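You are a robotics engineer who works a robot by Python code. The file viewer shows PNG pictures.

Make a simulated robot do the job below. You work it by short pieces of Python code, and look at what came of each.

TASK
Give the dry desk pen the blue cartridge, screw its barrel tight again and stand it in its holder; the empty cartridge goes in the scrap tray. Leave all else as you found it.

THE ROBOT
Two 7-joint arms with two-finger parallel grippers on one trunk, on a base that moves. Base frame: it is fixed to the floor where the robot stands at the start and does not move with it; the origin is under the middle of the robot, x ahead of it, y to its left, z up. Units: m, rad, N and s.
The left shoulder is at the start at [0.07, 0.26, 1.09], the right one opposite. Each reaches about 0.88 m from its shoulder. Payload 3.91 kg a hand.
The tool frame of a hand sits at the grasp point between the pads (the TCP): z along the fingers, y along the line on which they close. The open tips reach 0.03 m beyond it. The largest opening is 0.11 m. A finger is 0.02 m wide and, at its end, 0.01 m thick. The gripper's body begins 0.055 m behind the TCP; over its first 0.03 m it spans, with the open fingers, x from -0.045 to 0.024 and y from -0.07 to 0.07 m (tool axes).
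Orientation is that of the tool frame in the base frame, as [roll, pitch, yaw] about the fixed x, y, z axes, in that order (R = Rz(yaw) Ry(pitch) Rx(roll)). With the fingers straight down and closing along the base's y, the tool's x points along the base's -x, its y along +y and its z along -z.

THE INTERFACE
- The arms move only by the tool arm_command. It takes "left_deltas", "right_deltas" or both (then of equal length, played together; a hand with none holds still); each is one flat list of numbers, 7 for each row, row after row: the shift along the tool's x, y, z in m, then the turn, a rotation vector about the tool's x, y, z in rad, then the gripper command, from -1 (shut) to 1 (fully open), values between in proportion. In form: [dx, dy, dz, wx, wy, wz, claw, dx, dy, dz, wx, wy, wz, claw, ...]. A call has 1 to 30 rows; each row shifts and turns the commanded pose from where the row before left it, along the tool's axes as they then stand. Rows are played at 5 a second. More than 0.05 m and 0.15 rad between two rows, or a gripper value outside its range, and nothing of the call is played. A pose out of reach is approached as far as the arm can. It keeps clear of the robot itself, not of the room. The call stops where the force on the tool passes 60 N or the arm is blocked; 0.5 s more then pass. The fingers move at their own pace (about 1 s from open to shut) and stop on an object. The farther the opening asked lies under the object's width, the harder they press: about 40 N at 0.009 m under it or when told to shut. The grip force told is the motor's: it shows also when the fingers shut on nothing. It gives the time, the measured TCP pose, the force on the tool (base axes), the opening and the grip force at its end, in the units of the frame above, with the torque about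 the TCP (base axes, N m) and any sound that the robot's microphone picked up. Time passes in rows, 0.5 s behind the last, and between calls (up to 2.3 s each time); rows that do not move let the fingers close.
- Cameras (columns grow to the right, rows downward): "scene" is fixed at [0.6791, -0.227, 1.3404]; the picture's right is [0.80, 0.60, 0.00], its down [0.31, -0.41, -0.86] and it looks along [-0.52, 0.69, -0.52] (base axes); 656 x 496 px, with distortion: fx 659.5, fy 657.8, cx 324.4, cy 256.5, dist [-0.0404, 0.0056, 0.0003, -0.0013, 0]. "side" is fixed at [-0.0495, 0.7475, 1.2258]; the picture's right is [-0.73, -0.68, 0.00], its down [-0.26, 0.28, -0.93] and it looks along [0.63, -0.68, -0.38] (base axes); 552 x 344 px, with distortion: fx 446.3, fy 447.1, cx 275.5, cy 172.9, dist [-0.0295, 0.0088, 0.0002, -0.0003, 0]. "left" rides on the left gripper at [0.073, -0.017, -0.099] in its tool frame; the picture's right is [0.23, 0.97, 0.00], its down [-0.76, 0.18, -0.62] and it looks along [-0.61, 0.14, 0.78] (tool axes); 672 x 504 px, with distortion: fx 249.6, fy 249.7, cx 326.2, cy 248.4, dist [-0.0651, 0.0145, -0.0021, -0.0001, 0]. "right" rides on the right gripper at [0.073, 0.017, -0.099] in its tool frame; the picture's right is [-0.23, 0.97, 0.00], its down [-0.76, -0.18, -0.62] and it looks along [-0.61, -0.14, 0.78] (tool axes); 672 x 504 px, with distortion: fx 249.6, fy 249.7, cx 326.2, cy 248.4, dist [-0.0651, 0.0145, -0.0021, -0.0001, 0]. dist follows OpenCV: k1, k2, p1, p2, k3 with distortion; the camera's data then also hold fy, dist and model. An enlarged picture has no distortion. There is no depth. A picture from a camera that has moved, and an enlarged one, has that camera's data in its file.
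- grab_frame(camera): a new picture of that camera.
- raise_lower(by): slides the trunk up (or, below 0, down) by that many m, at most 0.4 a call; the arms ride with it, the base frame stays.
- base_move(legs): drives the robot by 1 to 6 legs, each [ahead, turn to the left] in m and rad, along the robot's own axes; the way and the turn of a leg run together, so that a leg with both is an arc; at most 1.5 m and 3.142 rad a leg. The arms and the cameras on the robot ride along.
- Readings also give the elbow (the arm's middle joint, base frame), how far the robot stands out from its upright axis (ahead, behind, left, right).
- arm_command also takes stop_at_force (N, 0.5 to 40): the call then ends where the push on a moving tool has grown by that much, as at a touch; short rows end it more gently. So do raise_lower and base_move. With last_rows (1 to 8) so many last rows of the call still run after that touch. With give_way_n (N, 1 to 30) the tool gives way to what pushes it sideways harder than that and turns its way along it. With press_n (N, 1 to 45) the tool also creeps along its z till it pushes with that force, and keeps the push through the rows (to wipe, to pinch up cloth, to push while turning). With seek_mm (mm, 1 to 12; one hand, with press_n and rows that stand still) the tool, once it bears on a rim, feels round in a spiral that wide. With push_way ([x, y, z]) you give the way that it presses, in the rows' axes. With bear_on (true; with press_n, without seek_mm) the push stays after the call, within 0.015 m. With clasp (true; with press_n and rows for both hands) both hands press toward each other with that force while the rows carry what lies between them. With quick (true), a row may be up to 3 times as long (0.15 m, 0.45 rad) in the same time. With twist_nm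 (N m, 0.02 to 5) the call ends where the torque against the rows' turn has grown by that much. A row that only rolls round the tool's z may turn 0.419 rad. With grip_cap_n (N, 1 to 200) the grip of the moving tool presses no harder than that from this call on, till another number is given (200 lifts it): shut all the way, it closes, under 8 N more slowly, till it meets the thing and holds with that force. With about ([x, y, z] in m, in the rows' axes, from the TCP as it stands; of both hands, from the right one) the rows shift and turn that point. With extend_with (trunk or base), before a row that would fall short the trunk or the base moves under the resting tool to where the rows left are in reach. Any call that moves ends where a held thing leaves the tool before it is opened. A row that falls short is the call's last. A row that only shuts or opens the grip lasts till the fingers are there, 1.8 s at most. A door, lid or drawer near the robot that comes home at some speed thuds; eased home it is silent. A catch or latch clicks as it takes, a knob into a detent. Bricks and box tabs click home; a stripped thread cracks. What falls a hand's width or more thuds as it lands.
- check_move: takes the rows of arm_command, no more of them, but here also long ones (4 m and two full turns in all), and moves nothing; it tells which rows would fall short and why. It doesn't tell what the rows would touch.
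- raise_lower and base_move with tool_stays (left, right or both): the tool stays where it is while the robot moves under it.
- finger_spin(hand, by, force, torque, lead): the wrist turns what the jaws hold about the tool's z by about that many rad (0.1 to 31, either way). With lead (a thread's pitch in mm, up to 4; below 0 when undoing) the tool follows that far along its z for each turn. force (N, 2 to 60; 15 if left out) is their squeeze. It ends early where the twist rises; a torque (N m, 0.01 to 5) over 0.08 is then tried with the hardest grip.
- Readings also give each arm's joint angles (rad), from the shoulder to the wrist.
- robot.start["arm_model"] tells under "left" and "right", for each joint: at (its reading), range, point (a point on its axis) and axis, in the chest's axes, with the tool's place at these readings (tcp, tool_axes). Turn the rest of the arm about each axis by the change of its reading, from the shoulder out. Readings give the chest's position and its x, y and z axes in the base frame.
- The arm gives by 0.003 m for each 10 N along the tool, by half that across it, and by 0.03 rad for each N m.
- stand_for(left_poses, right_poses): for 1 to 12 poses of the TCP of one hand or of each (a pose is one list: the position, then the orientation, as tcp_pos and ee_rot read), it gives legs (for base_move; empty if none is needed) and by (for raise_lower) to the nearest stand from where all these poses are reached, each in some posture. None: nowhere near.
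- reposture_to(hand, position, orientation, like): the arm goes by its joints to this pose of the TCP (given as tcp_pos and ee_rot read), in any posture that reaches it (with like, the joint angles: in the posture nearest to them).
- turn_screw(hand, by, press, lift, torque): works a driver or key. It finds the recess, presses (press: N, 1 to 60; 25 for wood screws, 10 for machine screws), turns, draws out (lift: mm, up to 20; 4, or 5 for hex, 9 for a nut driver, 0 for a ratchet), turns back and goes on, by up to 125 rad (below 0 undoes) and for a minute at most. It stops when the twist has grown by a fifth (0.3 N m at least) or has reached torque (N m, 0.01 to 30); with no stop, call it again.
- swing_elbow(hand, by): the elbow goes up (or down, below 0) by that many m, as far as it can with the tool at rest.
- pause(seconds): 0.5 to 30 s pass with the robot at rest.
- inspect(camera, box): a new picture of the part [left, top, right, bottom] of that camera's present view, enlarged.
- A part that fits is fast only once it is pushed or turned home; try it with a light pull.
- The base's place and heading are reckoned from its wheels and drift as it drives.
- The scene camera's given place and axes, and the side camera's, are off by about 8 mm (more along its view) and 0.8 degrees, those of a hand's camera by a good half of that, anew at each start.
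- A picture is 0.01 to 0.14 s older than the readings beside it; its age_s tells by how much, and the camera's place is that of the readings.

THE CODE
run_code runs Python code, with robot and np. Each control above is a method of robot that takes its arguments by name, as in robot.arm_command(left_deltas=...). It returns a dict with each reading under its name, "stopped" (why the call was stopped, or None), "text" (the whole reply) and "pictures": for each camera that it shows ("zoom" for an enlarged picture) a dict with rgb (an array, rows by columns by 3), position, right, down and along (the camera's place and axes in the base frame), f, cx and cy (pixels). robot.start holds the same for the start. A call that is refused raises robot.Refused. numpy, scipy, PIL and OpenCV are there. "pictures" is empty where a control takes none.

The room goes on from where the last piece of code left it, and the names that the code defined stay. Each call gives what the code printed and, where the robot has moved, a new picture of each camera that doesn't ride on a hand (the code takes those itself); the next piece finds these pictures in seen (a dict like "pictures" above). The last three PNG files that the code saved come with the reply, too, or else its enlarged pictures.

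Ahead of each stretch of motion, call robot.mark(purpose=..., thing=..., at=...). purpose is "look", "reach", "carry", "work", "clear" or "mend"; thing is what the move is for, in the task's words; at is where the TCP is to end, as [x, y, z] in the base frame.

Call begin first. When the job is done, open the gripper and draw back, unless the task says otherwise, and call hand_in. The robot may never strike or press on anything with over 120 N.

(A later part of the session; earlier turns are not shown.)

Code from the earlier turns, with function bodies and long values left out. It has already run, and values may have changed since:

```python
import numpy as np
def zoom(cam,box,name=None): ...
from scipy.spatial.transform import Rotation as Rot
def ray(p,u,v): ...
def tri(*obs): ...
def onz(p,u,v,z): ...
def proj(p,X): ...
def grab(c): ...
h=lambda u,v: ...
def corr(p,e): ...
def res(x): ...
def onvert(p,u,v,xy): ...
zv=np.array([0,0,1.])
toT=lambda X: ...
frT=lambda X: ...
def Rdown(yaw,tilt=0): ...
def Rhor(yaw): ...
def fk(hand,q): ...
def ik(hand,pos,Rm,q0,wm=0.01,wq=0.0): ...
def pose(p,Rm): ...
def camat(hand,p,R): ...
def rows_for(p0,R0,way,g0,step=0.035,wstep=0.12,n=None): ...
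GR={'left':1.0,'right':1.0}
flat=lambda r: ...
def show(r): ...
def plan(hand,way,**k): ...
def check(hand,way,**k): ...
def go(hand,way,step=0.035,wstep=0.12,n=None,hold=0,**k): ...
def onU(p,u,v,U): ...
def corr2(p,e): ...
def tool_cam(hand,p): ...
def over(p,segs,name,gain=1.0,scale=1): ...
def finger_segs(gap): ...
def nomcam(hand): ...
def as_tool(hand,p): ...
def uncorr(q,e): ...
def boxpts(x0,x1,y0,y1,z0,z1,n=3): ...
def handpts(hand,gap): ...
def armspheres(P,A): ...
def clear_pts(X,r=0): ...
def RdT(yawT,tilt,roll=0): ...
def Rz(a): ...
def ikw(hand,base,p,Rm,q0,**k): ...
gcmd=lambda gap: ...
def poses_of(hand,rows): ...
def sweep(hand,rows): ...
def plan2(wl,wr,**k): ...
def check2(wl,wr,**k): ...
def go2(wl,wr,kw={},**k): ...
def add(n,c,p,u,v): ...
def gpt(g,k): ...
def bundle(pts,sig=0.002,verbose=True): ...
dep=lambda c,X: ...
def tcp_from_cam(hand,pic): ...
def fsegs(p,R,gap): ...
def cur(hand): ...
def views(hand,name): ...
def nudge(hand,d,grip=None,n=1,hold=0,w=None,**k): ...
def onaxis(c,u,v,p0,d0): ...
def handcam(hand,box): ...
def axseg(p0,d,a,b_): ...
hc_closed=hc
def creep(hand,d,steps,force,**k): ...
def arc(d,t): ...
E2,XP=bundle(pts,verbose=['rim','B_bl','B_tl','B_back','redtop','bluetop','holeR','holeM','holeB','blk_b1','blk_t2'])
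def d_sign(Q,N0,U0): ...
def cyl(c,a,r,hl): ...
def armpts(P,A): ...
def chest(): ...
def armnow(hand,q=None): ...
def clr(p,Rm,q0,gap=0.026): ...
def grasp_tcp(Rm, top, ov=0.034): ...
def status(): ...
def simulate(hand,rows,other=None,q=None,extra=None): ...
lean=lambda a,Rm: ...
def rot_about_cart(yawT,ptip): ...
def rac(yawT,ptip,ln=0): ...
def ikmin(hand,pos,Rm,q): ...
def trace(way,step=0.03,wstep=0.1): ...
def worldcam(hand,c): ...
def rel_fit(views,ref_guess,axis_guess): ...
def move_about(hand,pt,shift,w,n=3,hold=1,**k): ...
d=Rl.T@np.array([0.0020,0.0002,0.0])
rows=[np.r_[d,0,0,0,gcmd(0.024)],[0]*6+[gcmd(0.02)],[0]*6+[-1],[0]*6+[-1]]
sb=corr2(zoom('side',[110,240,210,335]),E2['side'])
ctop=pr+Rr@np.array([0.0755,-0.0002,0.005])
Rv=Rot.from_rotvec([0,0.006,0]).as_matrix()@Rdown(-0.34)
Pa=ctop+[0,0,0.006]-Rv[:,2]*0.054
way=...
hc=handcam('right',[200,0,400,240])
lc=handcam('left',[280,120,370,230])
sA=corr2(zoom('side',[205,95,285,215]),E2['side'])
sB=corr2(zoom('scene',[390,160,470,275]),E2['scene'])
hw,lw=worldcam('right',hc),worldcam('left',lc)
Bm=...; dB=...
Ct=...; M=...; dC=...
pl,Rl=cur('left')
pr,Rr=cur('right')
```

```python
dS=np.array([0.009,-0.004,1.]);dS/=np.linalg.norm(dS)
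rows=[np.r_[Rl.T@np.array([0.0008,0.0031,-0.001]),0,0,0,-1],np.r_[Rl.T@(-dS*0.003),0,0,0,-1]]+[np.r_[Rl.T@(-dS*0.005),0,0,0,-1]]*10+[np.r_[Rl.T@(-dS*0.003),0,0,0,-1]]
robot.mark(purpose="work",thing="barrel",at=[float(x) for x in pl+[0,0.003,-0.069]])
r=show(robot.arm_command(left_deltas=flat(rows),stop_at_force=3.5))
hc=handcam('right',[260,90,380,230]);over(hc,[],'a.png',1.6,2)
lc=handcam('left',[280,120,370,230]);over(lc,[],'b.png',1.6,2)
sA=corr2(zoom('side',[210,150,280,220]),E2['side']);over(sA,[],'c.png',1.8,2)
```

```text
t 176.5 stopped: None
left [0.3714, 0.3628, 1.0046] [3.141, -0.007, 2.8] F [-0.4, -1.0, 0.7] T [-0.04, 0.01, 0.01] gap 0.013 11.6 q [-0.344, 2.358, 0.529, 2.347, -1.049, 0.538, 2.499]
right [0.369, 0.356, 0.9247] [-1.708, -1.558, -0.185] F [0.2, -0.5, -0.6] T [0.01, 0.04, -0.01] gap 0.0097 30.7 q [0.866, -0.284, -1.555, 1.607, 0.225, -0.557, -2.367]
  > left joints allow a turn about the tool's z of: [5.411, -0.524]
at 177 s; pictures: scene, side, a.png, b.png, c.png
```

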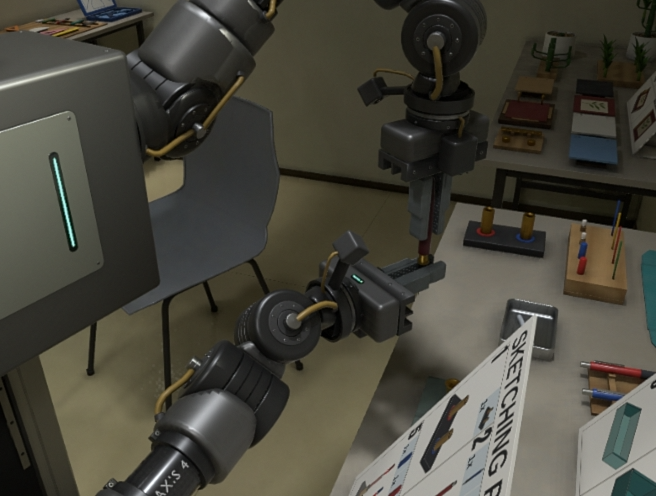

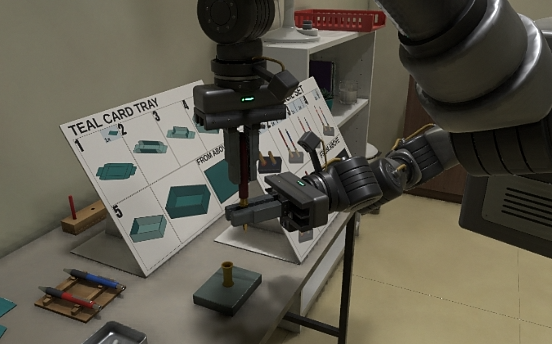

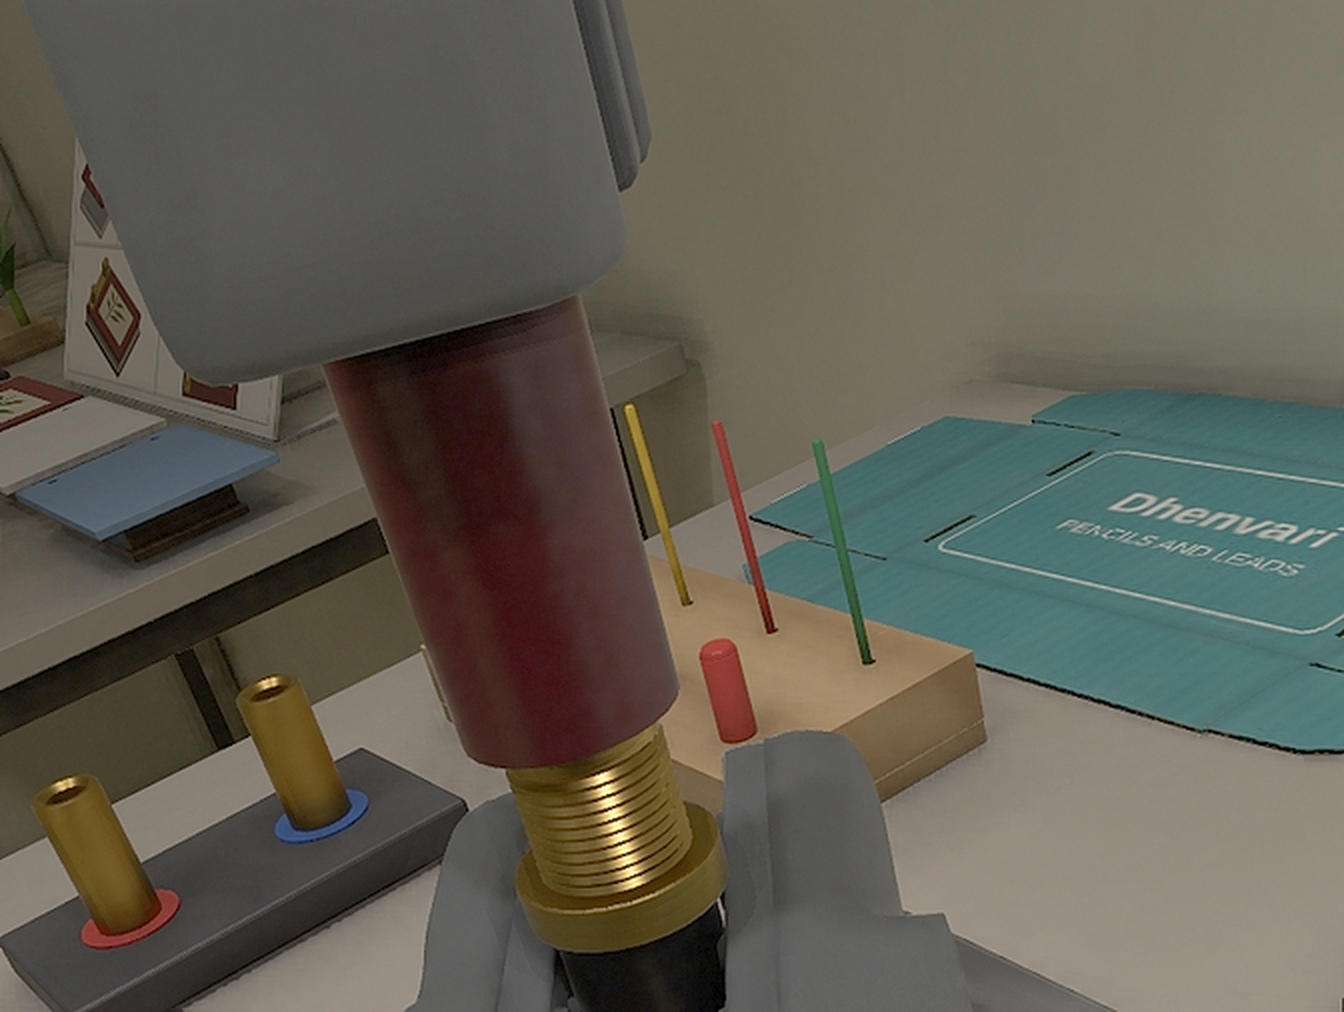

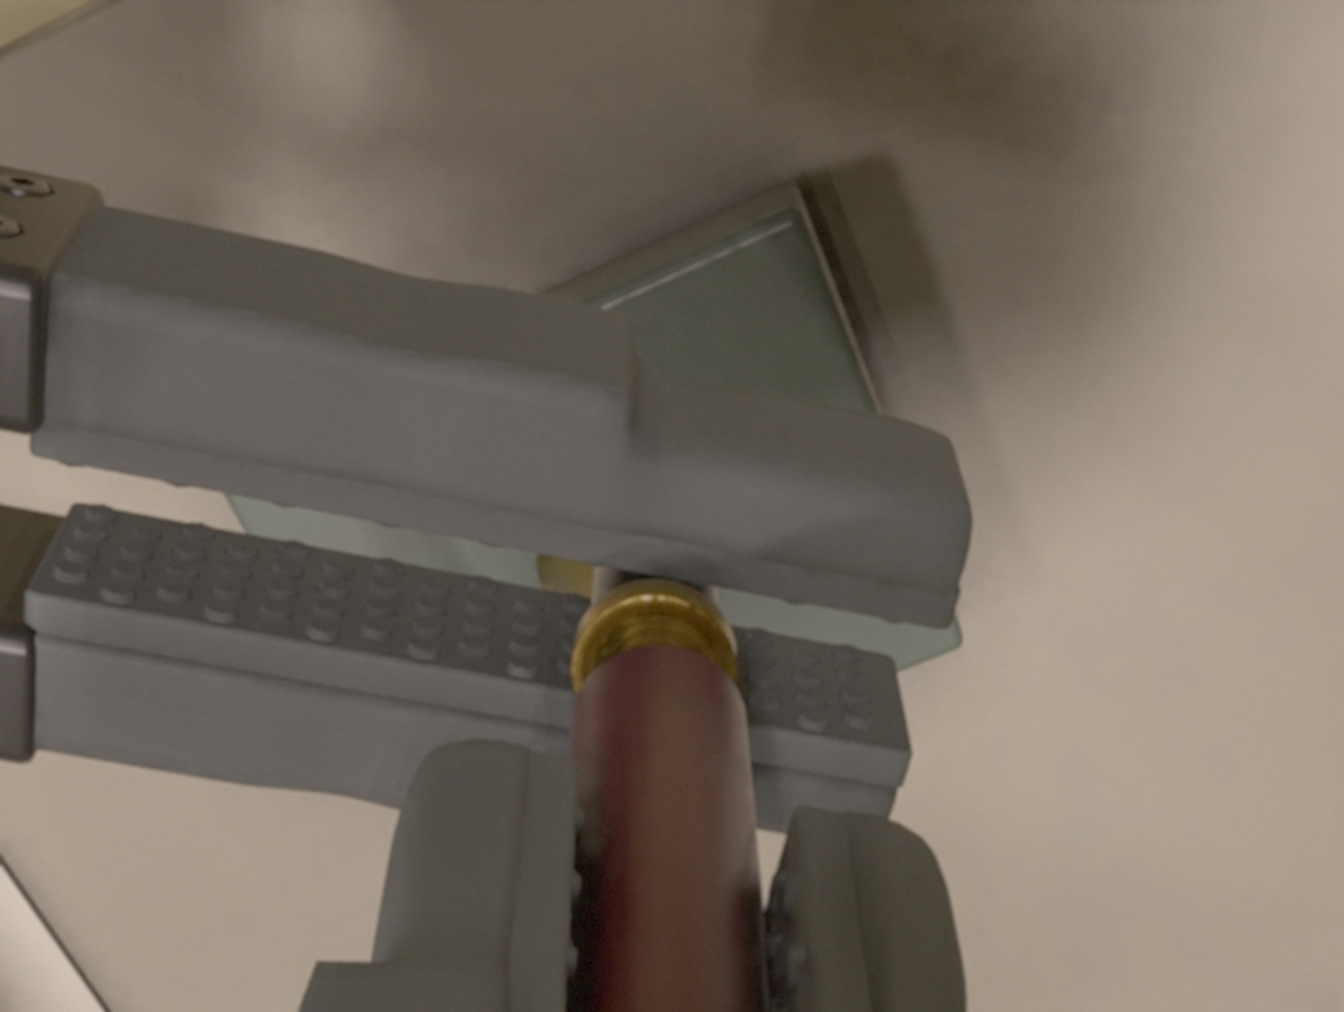

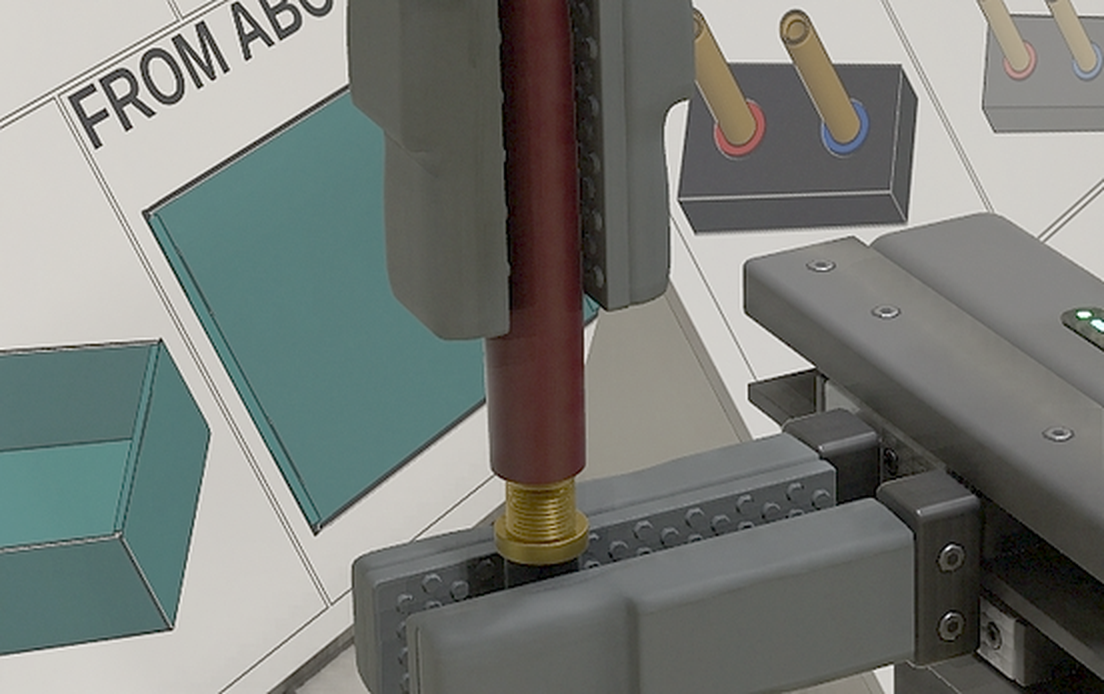

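```python
print(cur('left'), cur('right'), GR, dS)
c=handcam('right',[240,90,420,300])
```

```text
(array([0.3714, 0.363 , 1.004 ]), array([[-0.9422,  0.3351, -0.007 ],
       [ 0.3351,  0.9422,  0.0034],
       [ 0.0077,  0.0009, -1.    ]])) (array([0.369 , 0.356 , 0.9248]), array([[ 0.0125,  0.9484,  0.3167],
       [-0.0026, -0.3167,  0.9485],
       [ 0.9999, -0.0127, -0.0015]])) {'left': -1, 'right': -1} [ 0.009 -0.004  1.   ]
at 177 s; pictures: 287_zoom.png
```

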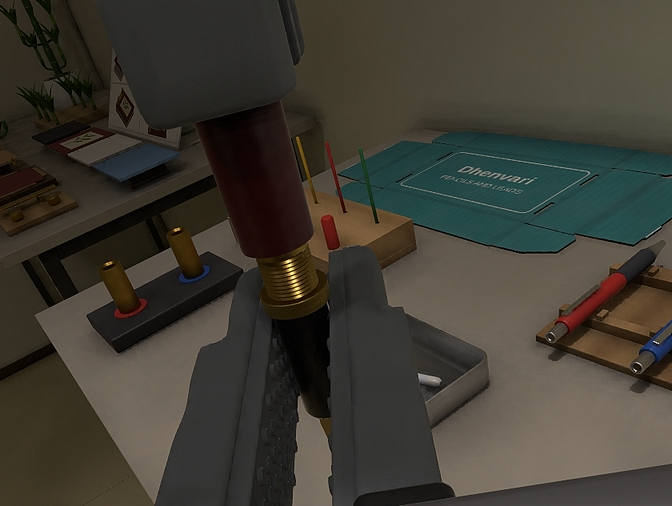

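```python
robot.mark(purpose='work',thing='barrel of the desk pen',at=[0.3714,0.363,0.998])
r=creep('left',-dS,[0.001]*7,3)
c=handcam('right',[240,90,420,300])
```

```text
t 178.6 stopped: stopped in row 7 (left hand): the force on the tool changed by as much as was asked; the commanded pose now lies on the row's line, as far along as the tool got
left [0.3721, 0.3629, 0.999] [3.141, -0.007, 2.8] F [0.3, 0.2, 0.2] T [0.0, 0.03, 0.02] gap 0.013 12.0 q [-0.356, 2.354, 0.525, 2.354, -1.042, 0.518, 2.505]
right [0.3681, 0.3579, 0.9222] [-1.734, -1.56, -0.16] F [-1.0, 0.0, -0.4] T [-0.03, -0.03, -0.01] gap 0.0098 30.7 q [0.866, -0.286, -1.557, 1.604, 0.227, -0.553, -2.368]
  > left joints allow a turn about the tool's z of: [5.411, -0.524]
  > stopped in row 7 (left hand): the force on the tool changed by as much as was asked; the commanded pose now lies on the row's line, as far along as the tool got
at 179 s; pictures: scene, side, 289_zoom.png
```

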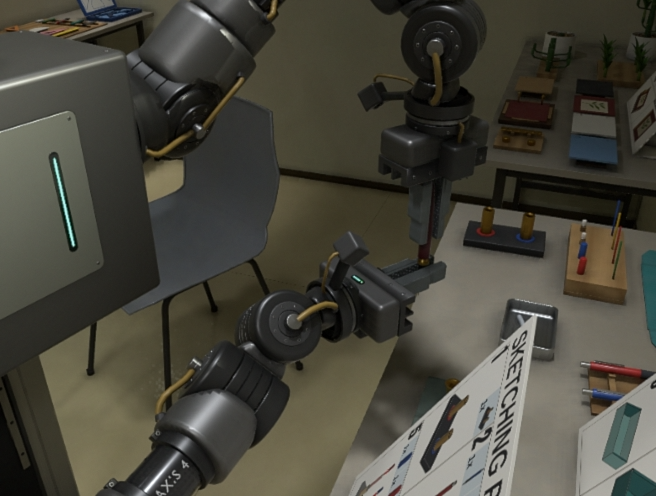

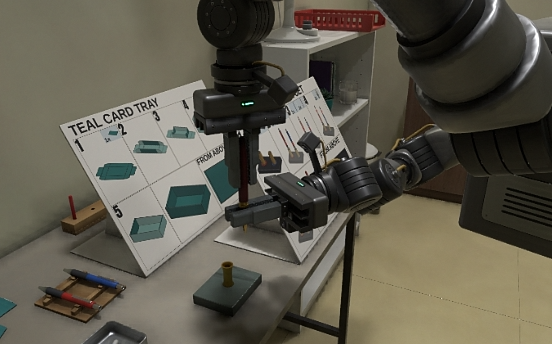

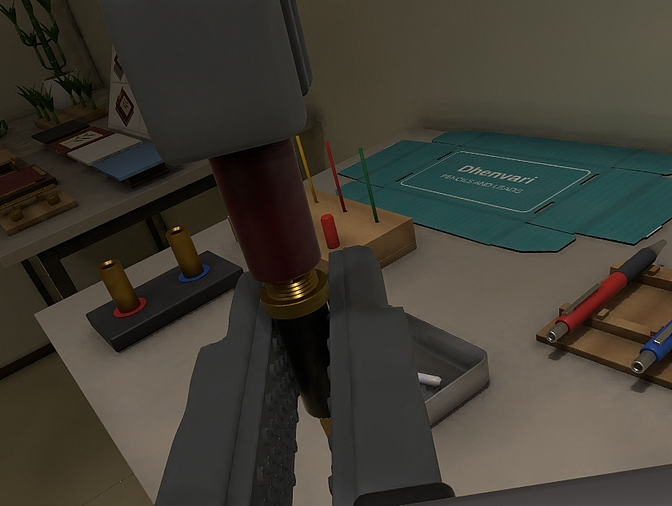

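```python
print(r['text'])
g=robot.grab_frame(camera='right')
print(g['text'])
c=handcam('right',[285,170,365,250])
z=zoom('scene',[395,225,455,285])
z=zoom('side',[220,175,270,235])
```

```text
time: 178.6
left_tcp_pos: [0.3721, 0.3629, 0.999]
left_ee_rot: [3.141, -0.007, 2.8]
left_ft_force: [0.3, 0.2, 0.2]
left_torque: [0.0, 0.03, 0.02]
left_finger_gap: 0.013
left_grip_force: 12.0
left_joint angles: [-0.356, 2.354, 0.525, 2.354, -1.042, 0.518, 2.505]
left_elbow: [0.1998, 0.5162, 1.3474]
right_tcp_pos: [0.3681, 0.3579, 0.9222]
right_ee_rot: [-1.734, -1.56, -0.16]
right_ft_force: [-1.0, 0.0, -0.4]
right_torque: [-0.03, -0.03, -0.01]
right_finger_gap: 0.0098
right_grip_force: 30.7
right_joint angles: [0.866, -0.286, -1.557, 1.604, 0.227, -0.553, -2.368]
right_elbow: [0.3468, -0.1249, 0.8622]
left joints allow a turn about the tool's z of: [5.411, -0.524]
trunk travel left (down, up): [-0.604, 0.336]
robot x, y, heading: [0.0048, -0.0013, -0.005]
stands out: [0.418, 0.284, 0.597, 0.33]
chest position: [0.0057, 0.0003, 1.0943]
chest axes: [[1.0, -0.0021, -0.0001], [0.0021, 1.0, -0.0003], [0.0001, 0.0003, 1.0]]
stopped in row 7 (left hand): the force on the tool changed by as much as was asked; the commanded pose now lies on the row's line, as far along as the tool got
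taken
at 179 s; pictures: 292_zoom.png, 293_zoom.png, 294_zoom.png
```

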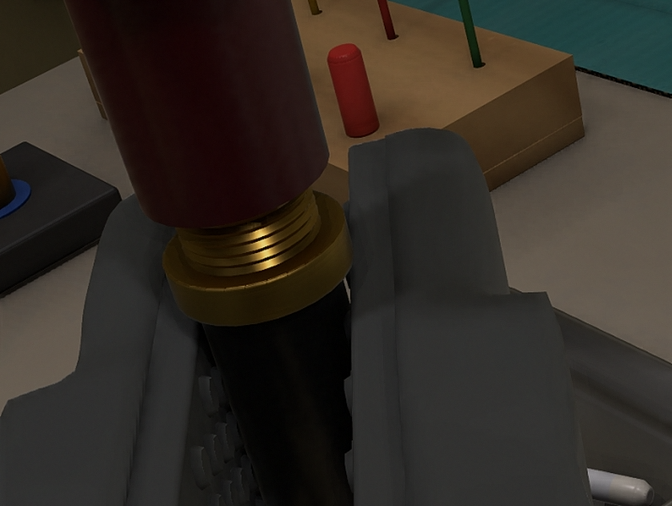

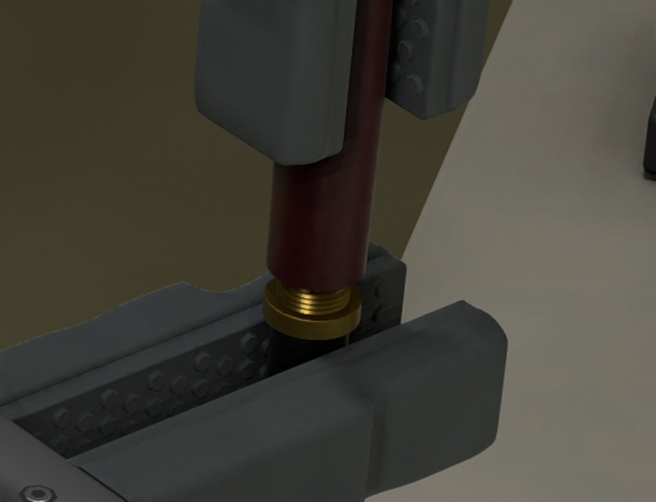

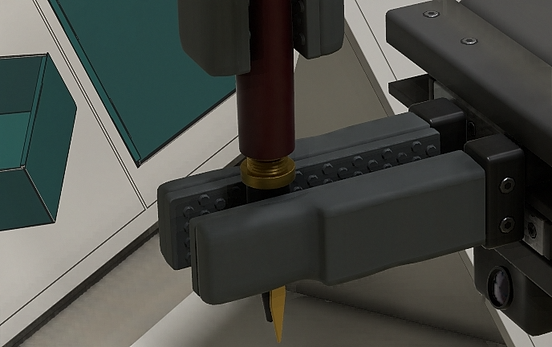

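```python
robot.mark(purpose='work',thing='barrel of the desk pen',at=[0.372,0.363,0.9945])
r=show(robot.finger_spin(hand='left',by=22,force=15,torque=0.1,lead=1.5))
c=handcam('right',[285,170,365,250])
z=zoom('scene',[395,225,455,285])
```

```text
t 243.4 stopped: the twist at the wrist rose to the torque asked for
left [0.3722, 0.3625, 0.9955] [3.137, 0.003, -0.549] F [1.5, 0.2, 0.3] T [-0.02, 0.01, 0.0] gap 0.022 0.2 q [-0.293, 2.457, 0.339, 2.358, -0.857, 0.497, -0.85]
right [0.3679, 0.3576, 0.9222] [-1.707, -1.558, -0.186] F [0.3, 0.4, -0.8] T [0.01, 0.01, -0.01] gap 0.0098 30.6 q [0.864, -0.284, -1.557, 1.606, 0.227, -0.555, -2.368]
  > fingers rolled: 19.024
  > strokes: 8
  > stopped: the twist at the wrist rose to the torque asked for
at 243 s; pictures: scene, side, 296_zoom.png, 297_zoom.png
```

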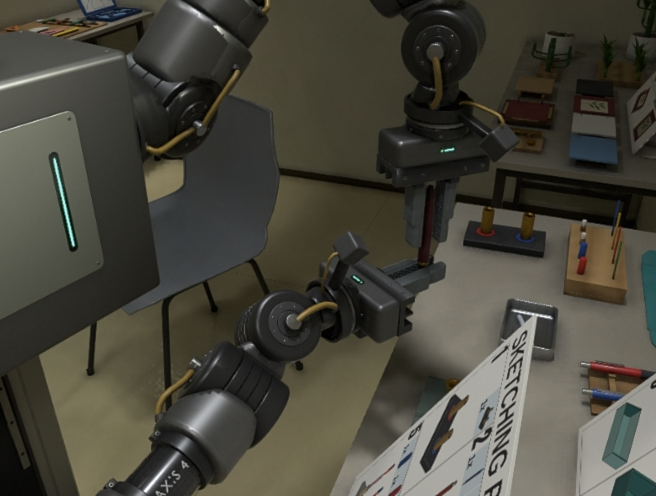

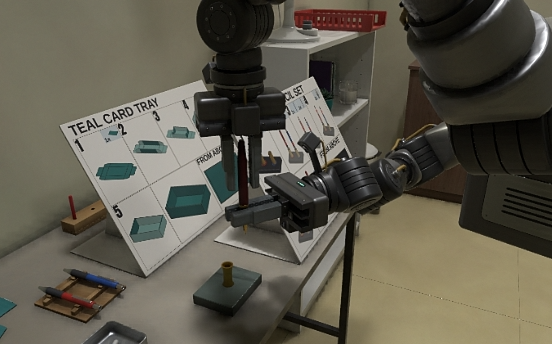

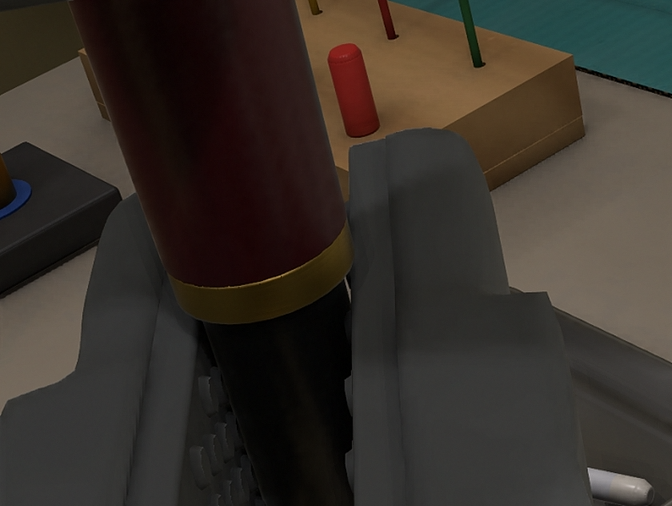

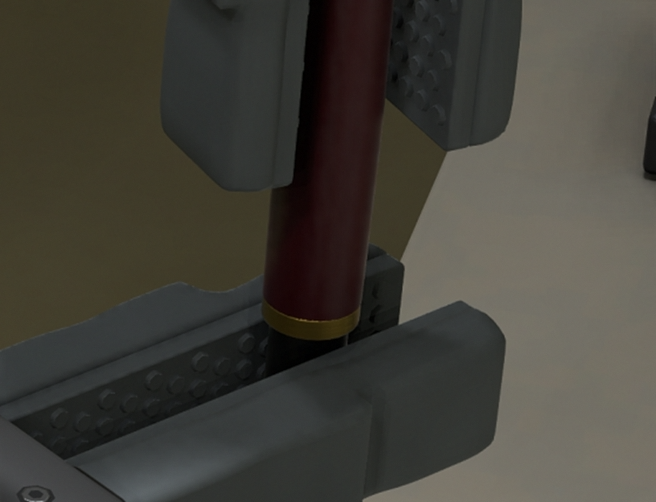

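```python
from PIL import Image
import cv2
for k in ('hc_closed','hc','hz','zt'):
    v=globals()[k];print(k,v['rgb'].shape,v['f'],v['cx'],v['cy'],np.round(v['position'],4))
def box_of(v,f0=249.6,cx0=326.2,cy0=248.4):
    s=v['f']/f0;h_,w_=v['rgb'].shape[:2]
    l=cx0-v['cx']/s;t=cy0-v['cy']/s
    return [l,t,l+w_/s,t+h_/s]
b=box_of(hc_closed);print(b)
now=handcam('right',[240,90,420,300])
print(now['f'],now['cx'],now['cy'],box_of(now))
def gam(a,g=0.55):return (255*(a/255.)**g).astype(np.uint8)
# warp the old picture to the present one's intrinsics
s=now['f']/hc_closed['f']
M=np.array([[s,0,now['cx']-s*hc_closed['cx']],[0,s,now['cy']-s*hc_closed['cy']]])
old=cv2.warpAffine(hc_closed['rgb'],M,(now['rgb'].shape[1],now['rgb'].shape[0]),flags=cv2.INTER_CUBIC)
A=np.concatenate([gam(old[80:380,180:400]),gam(now['rgb'][80:380,180:400])],1)
Image.fromarray(A).resize((A.shape[1]*3,A.shape[0]*3),Image.BICUBIC).save('a.png')
```

```text
hc_closed (506, 672, 3) 586.2 326.5 382.5 [ 0.0674  0.0184 -0.0942]
hc (506, 672, 3) 877.4 358.4 570.2 [ 0.0676  0.0185 -0.094 ]
hz (347, 552, 3) 1925.6 472.9 -289.4 [-0.0495  0.7475  1.2258]
zt (506, 672, 3) 1931.2 345.3 609.3 [ 0.0674  0.0184 -0.0942]
[187.178505629478, 85.53408393039919, 473.3115660184237, 300.9854657113613]
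586.2 326.5 382.5 [187.178505629478, 85.53408393039919, 473.3115660184237, 300.9854657113613]
at 243 s; pictures: a.png
```

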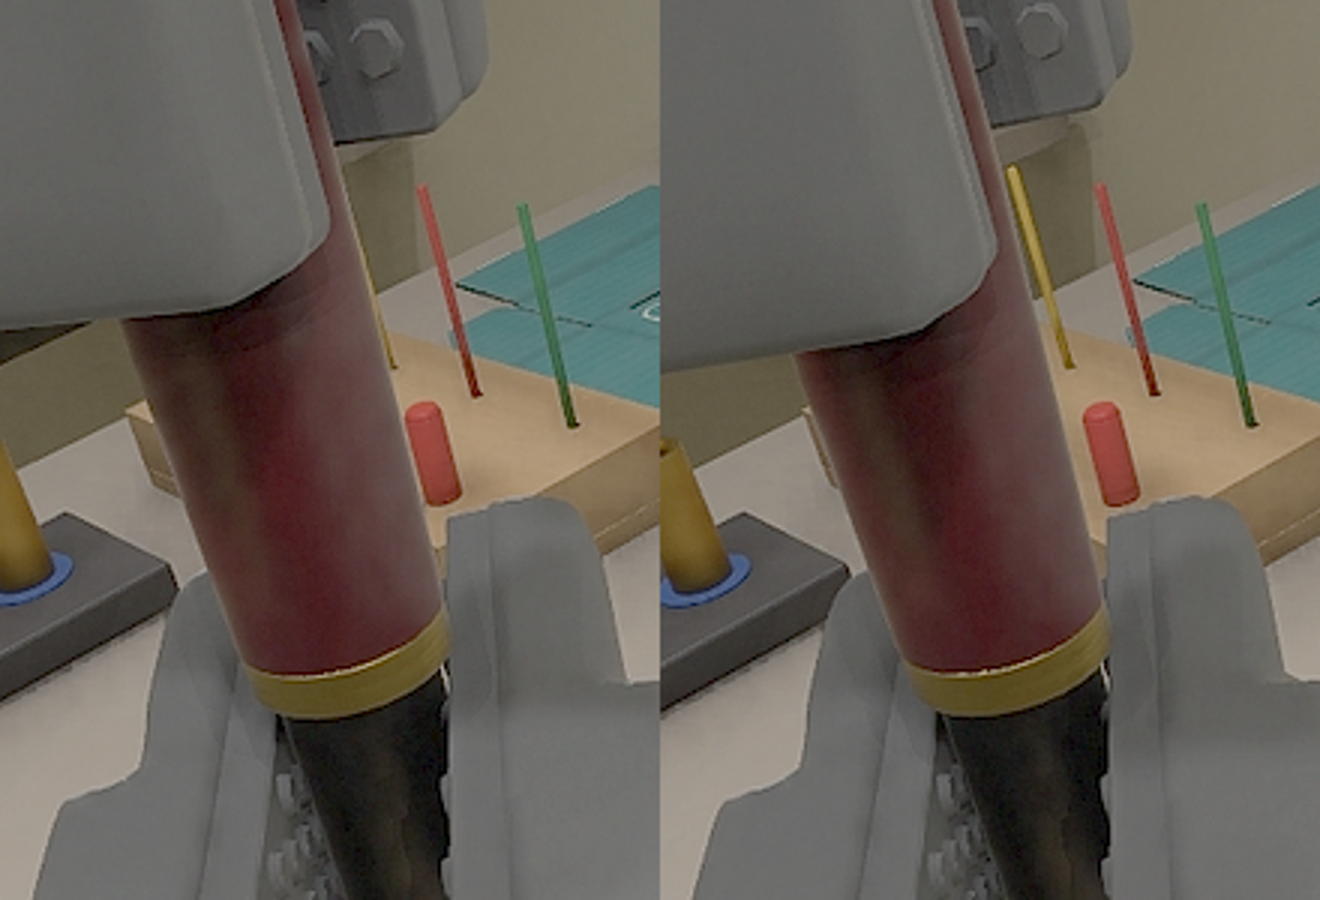

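```python
GR['left']=gcmd(0.022)
for yaw in np.arange(-3.7,0.6,0.35):
    R=Rdown(yaw);out=[]
    for z in (0.93,0.87):
        p=np.array([0.4355,0.346,z])
        out.append({k:round(v*1e3) for k,v in clear_pts(p+handpts('left',0.04)@R.T).items()})
    print(round(yaw,2),np.round(R[:,0],2),out)
```

```text
-3.7 [ 0.85 -0.53  0.  ] [{'B': 183, 'A': 59, 'wall': 366}, {'B': 154, 'A': 50, 'wall': 366}]
-3.35 [ 0.98 -0.21  0.  ] [{'B': 187, 'A': 81, 'wall': 354}, {'B': 157, 'A': 65, 'wall': 354}]
-3.0 [0.99 0.14 0.  ] [{'B': 186, 'A': 71, 'wall': 353}, {'B': 156, 'A': 60, 'wall': 353}]
-2.65 [0.88 0.47 0.  ] [{'B': 189, 'A': 71, 'wall': 358}, {'B': 160, 'A': 65, 'wall': 358}]
-2.3 [0.67 0.75 0.  ] [{'B': 188, 'A': 72, 'wall': 374}, {'B': 158, 'A': 60, 'wall': 374}]
-1.95 [0.37 0.93 0.  ] [{'B': 183, 'A': 70, 'wall': 400}, {'B': 153, 'A': 66, 'wall': 400}]
-1.6 [0.03 1.   0.  ] [{'B': 181, 'A': 80, 'wall': 397}, {'B': 152, 'A': 75, 'wall': 397}]
-1.25 [-0.32  0.95  0.  ] [{'B': 182, 'A': 83, 'wall': 402}, {'B': 153, 'A': 76, 'wall': 402}]
-0.9 [-0.62  0.78  0.  ] [{'B': 181, 'A': 86, 'wall': 397}, {'B': 152, 'A': 75, 'wall': 397}]
-0.55 [-0.85  0.52  0.  ] [{'B': 183, 'A': 83, 'wall': 400}, {'B': 154, 'A': 75, 'wall': 400}]
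-0.2 [-0.98  0.2   0.  ] [{'B': 188, 'A': 81, 'wall': 411}, {'B': 159, 'A': 64, 'wall': 411}]
0.15 [-0.99 -0.15  0.  ] [{'B': 196, 'A': 71, 'wall': 412}, {'B': 167, 'A': 61, 'wall': 412}]
0.5 [-0.88 -0.48  0.  ] [{'B': 195, 'A': 72, 'wall': 412}, {'B': 166, 'A': 65, 'wall': 412}]
at 243 s; pictures: none, as the robot has not moved
```

```python
p,R=cur('left')
robot.mark(purpose='reach',thing='desk pen',at=[float(x) for x in p])
r=show(robot.arm_command(left_deltas=[0,0,0,0,0,0,-1],grip_cap_n=20));GR['left']=-1
lc_pen=handcam('left',[200,100,460,400])
Lp=grab('left')
Image.fromarray(gam(Lp['rgb'],0.7)).resize((1344,1008),Image.LANCZOS).save('a.png')
Image.fromarray(gam(lc_pen['rgb'],0.7)).resize((1344,1012),Image.LANCZOS).save('b.png')
```

```text
t 244.6 stopped: None
left [0.3725, 0.3621, 0.9956] [3.135, 0.003, -0.549] F [-0.6, 0.8, 0.0] T [-0.03, 0.05, 0.0] gap 0.0132 17.5 q [-0.295, 2.457, 0.339, 2.356, -0.855, 0.499, -0.85]
right [0.3684, 0.3566, 0.9247] [-1.514, -1.558, -0.38] F [0.5, -0.5, 0.2] T [0.07, -0.01, -0.02] gap 0.0098 31.3 q [0.864, -0.284, -1.557, 1.606, 0.23, -0.553, -2.37]
  > left joints allow a turn about the tool's z of: [2.094, -3.84]
at 245 s; pictures: scene, side, a.png, b.png
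```

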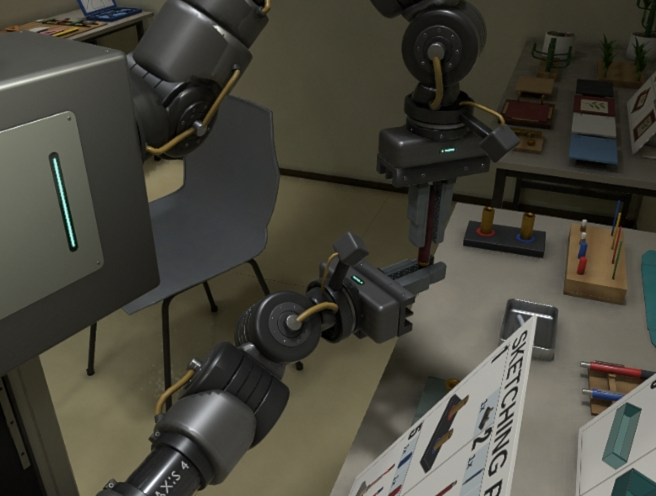

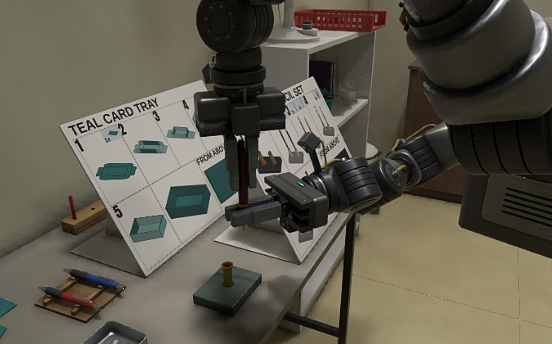

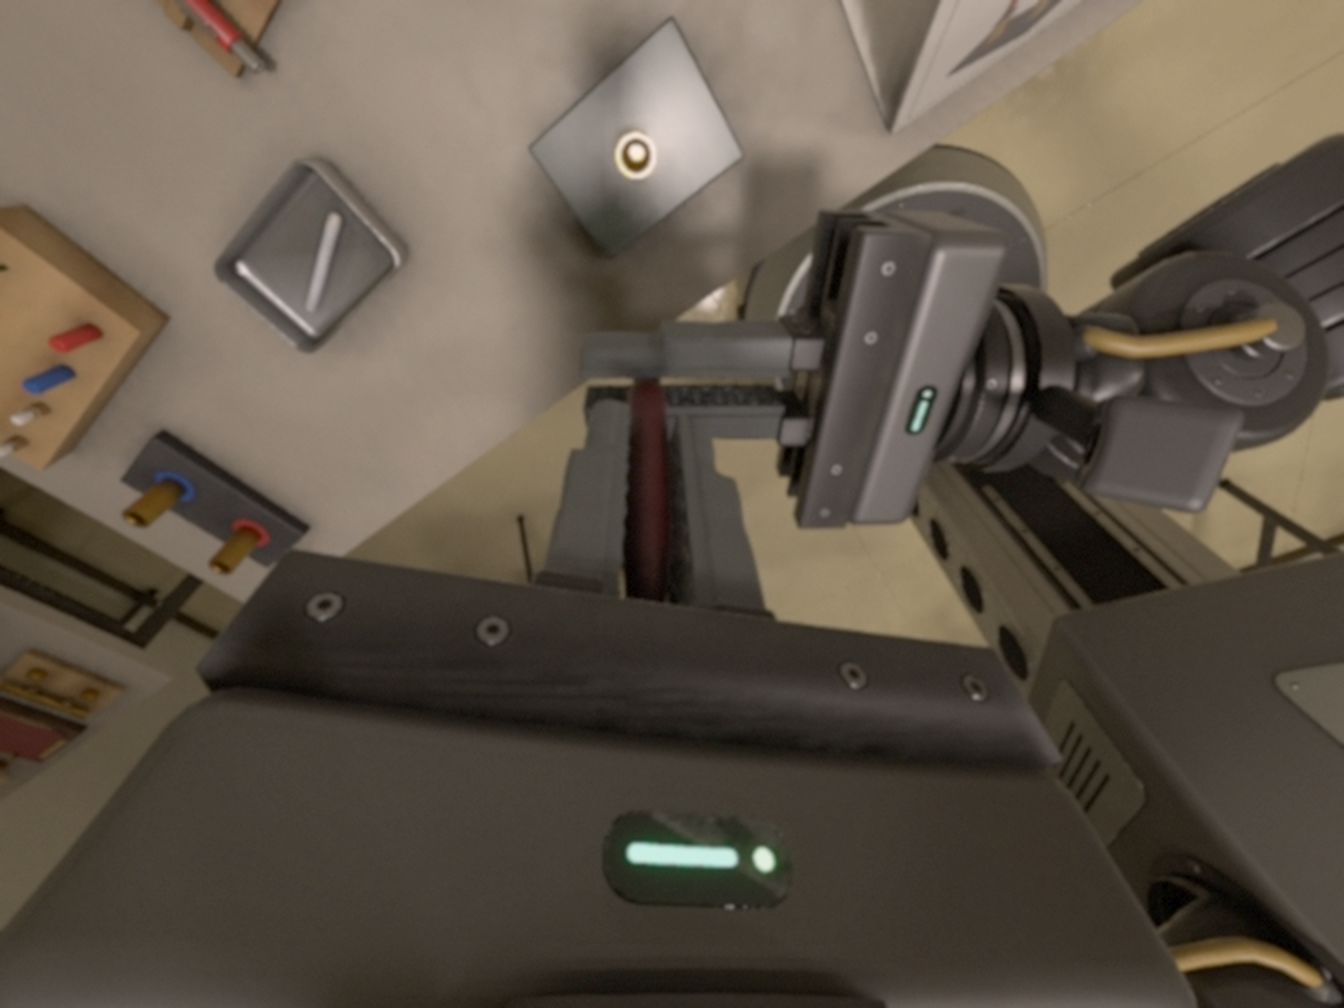

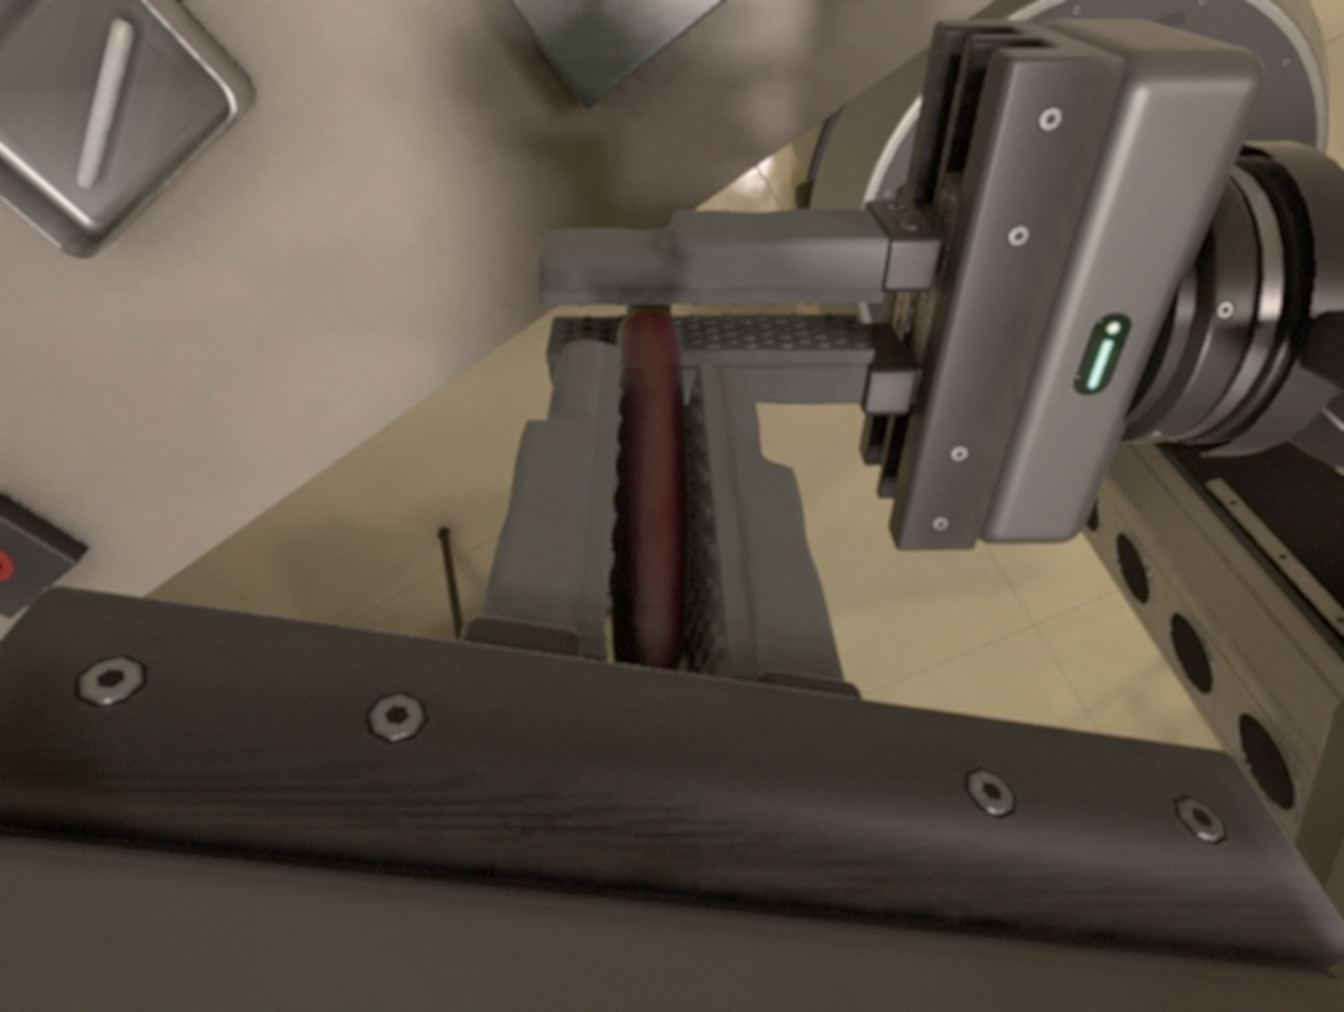

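```python
hs=handcam('left',[288,47,348,107]);hsw=worldcam('left',hs)
print(hs['rgb'].shape,hs['f'],hsw['position'])
Image.fromarray(hs['rgb']).resize((1344,1012),Image.LANCZOS).save('a.png')
sds=corr2(zoom('side',[195,235,275,315]),E2['side'])
Image.fromarray(gam(sds['rgb'],0.6)).resize((sds['rgb'].shape[1]*2,sds['rgb'].shape[0]*2),Image.LANCZOS).save('b.png')
```

```text
(506, 672, 3) 1949.9 [0.4492 0.3364 1.1004]
at 245 s; pictures: a.png, b.png
```

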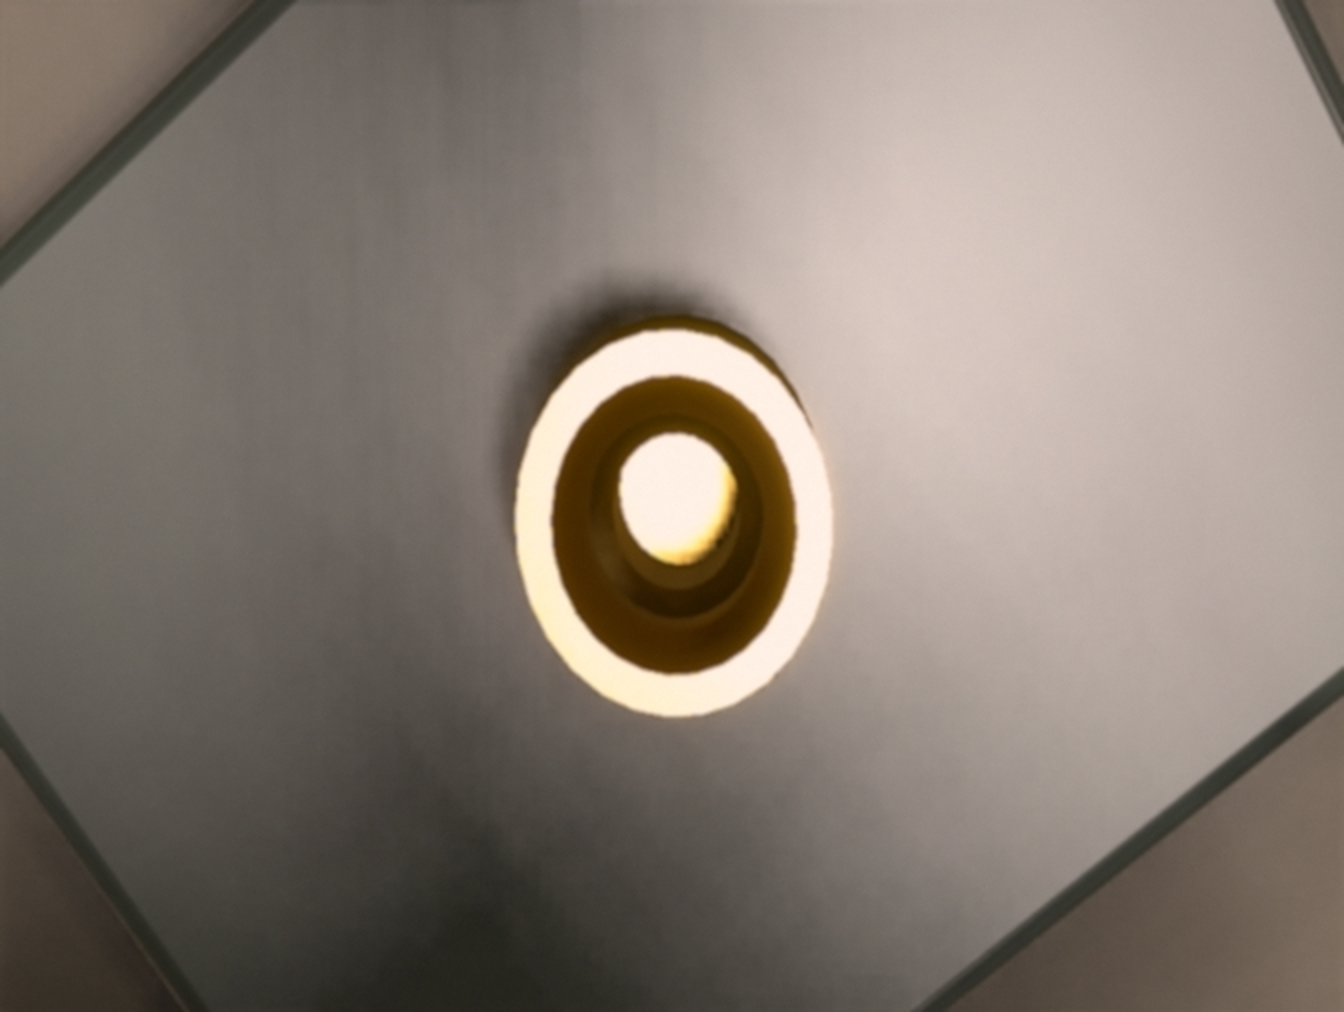

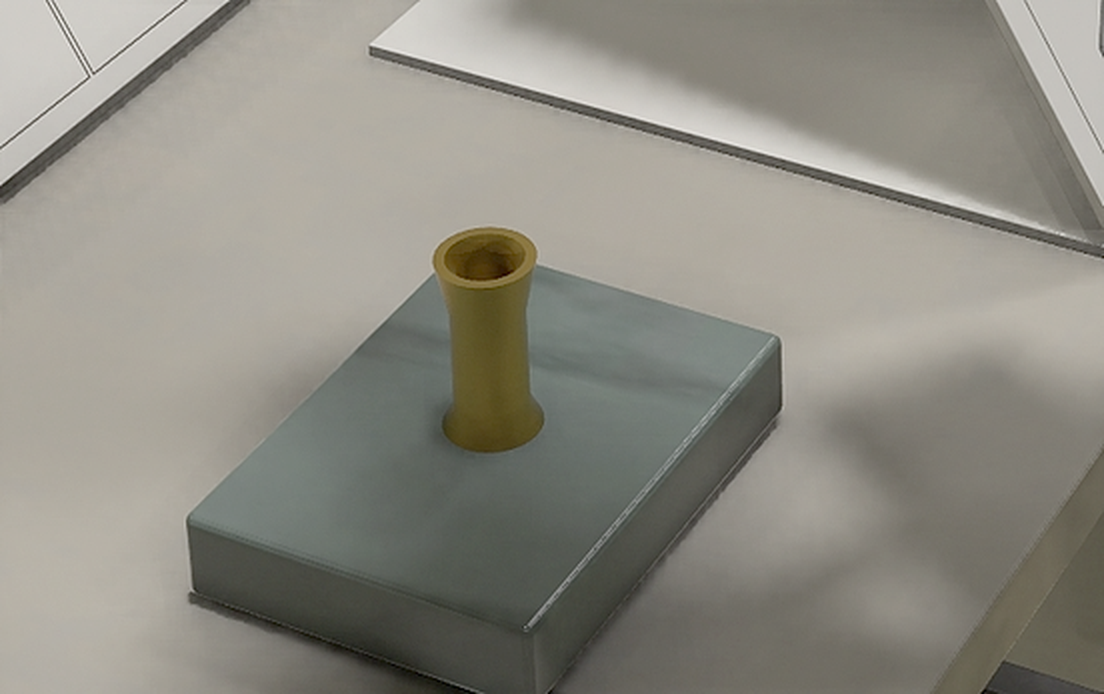

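```python
pts=[onz(hsw,*h(u,v),0.798) for u,v in((516,522),(833,522),(674,328),(675,716))]
print(np.round(pts,4),np.mean(pts,0))
print('bottom',onz(hsw,*h(678,498),0.765))
print('side',onz(sds,*h(485,257),0.798))
print(cur('left'),cur('right'))
```

```text
[[0.4368 0.3559 0.798 ]
 [0.4303 0.3368 0.798 ]
 [0.4428 0.343  0.798 ]
 [0.4238 0.3499 0.798 ]] [0.4334 0.3464 0.798 ]
bottom [0.433  0.3468 0.765 ]
side [0.4298 0.3496 0.798 ]
(array([0.372 , 0.3628, 0.9953]), array([[ 0.8535, -0.5211, -0.0066],
       [-0.5211, -0.8535, -0.0038],
       [-0.0036,  0.0067, -1.    ]])) (array([0.3688, 0.3562, 0.9245]), array([[ 0.0121,  0.9481,  0.3176],
       [-0.0043, -0.3176,  0.9482],
       [ 0.9999, -0.0129,  0.0002]]))
at 245 s; pictures: none, as the robot has not moved
```

```python
pL,RL=cur('left');pR,RR=cur('right')
yawL=np.arctan2(-RL[1,0],-RL[0,0]);RLv=Rdown(yawL);print(yawL,np.round(RLv-RL,3))
SOCK=np.array([0.4338,0.3464])
gR=gcmd(0.034)
pRend=pR-RR[:,2]*0.16
backs=[0.012,0.028,0.034,0.034,0.026,0.016,0.01]
rr=[[0,0,0,0,0,0,gR]]+[[0,0,-b,0,0,0,gR] for b in backs]
wl=[(np.r_[SOCK+(pL[:2]-SOCK)*0.12,0.95],RLv,-1),(np.r_[SOCK,0.915],RLv,-1)]
ll=[[0,0,0,0,0,0,-1]]*3+[list(x) for x in plan('left',wl,n=7)]
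rr+= [[0,0,0,0,0,0,gR]]*(len(ll)-len(rr))
ll=np.array(ll,float);rr=np.array(rr,float)
print(np.round(ll,4))
print(robot.check_move(left_deltas=flat(ll),right_deltas=flat(rr))['text'])
for b in (0,0.05,0.1,0.16):
    p=pR-RR[:,2]*b
    print(b,{k:round(v*1e3) for k,v in clear_pts(p+handpts('right',0.034)@RR.T).items()})
A_=np.r_[SOCK,0.87]+handpts('left',0.04)@RLv.T;B_=pRend+handpts('right',0.034)@RR.T
print('hand to hand',np.linalg.norm(A_[:,None]-B_[None],axis=2).min())
```

```text
2.593431638873935 [[ 0.    -0.     0.007]
 [-0.    -0.     0.004]
 [ 0.004 -0.007 -0.   ]]
[[ 0.      0.      0.      0.      0.      0.     -1.    ]
 [ 0.      0.      0.      0.      0.      0.     -1.    ]
 [ 0.      0.      0.      0.      0.      0.     -1.    ]
 [ 0.0067 -0.002   0.0056  0.0008  0.0005  0.     -1.    ]
 [ 0.0135 -0.0041  0.0112  0.0017  0.0009  0.     -1.    ]
 [ 0.0135 -0.004   0.0113  0.0017  0.0009  0.     -1.    ]
 [ 0.0135 -0.004   0.0113  0.0017  0.0009  0.     -1.    ]
 [ 0.0087 -0.0026  0.0144  0.0009  0.0005  0.     -1.    ]
 [ 0.0037 -0.0011  0.0176  0.      0.      0.     -1.    ]
 [ 0.0018 -0.0005  0.0088  0.      0.      0.     -1.    ]]
every row is in reach
0 {'B': 234, 'A': 78, 'wall': 483}
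0.05 {'B': 260, 'A': 78, 'wall': 513}
0.1 {'B': 285, 'A': 98, 'wall': 542}
0.16 {'B': 316, 'A': 117, 'wall': 577}
hand to hand 0.09231191847812291
at 245 s; pictures: scene, side
```

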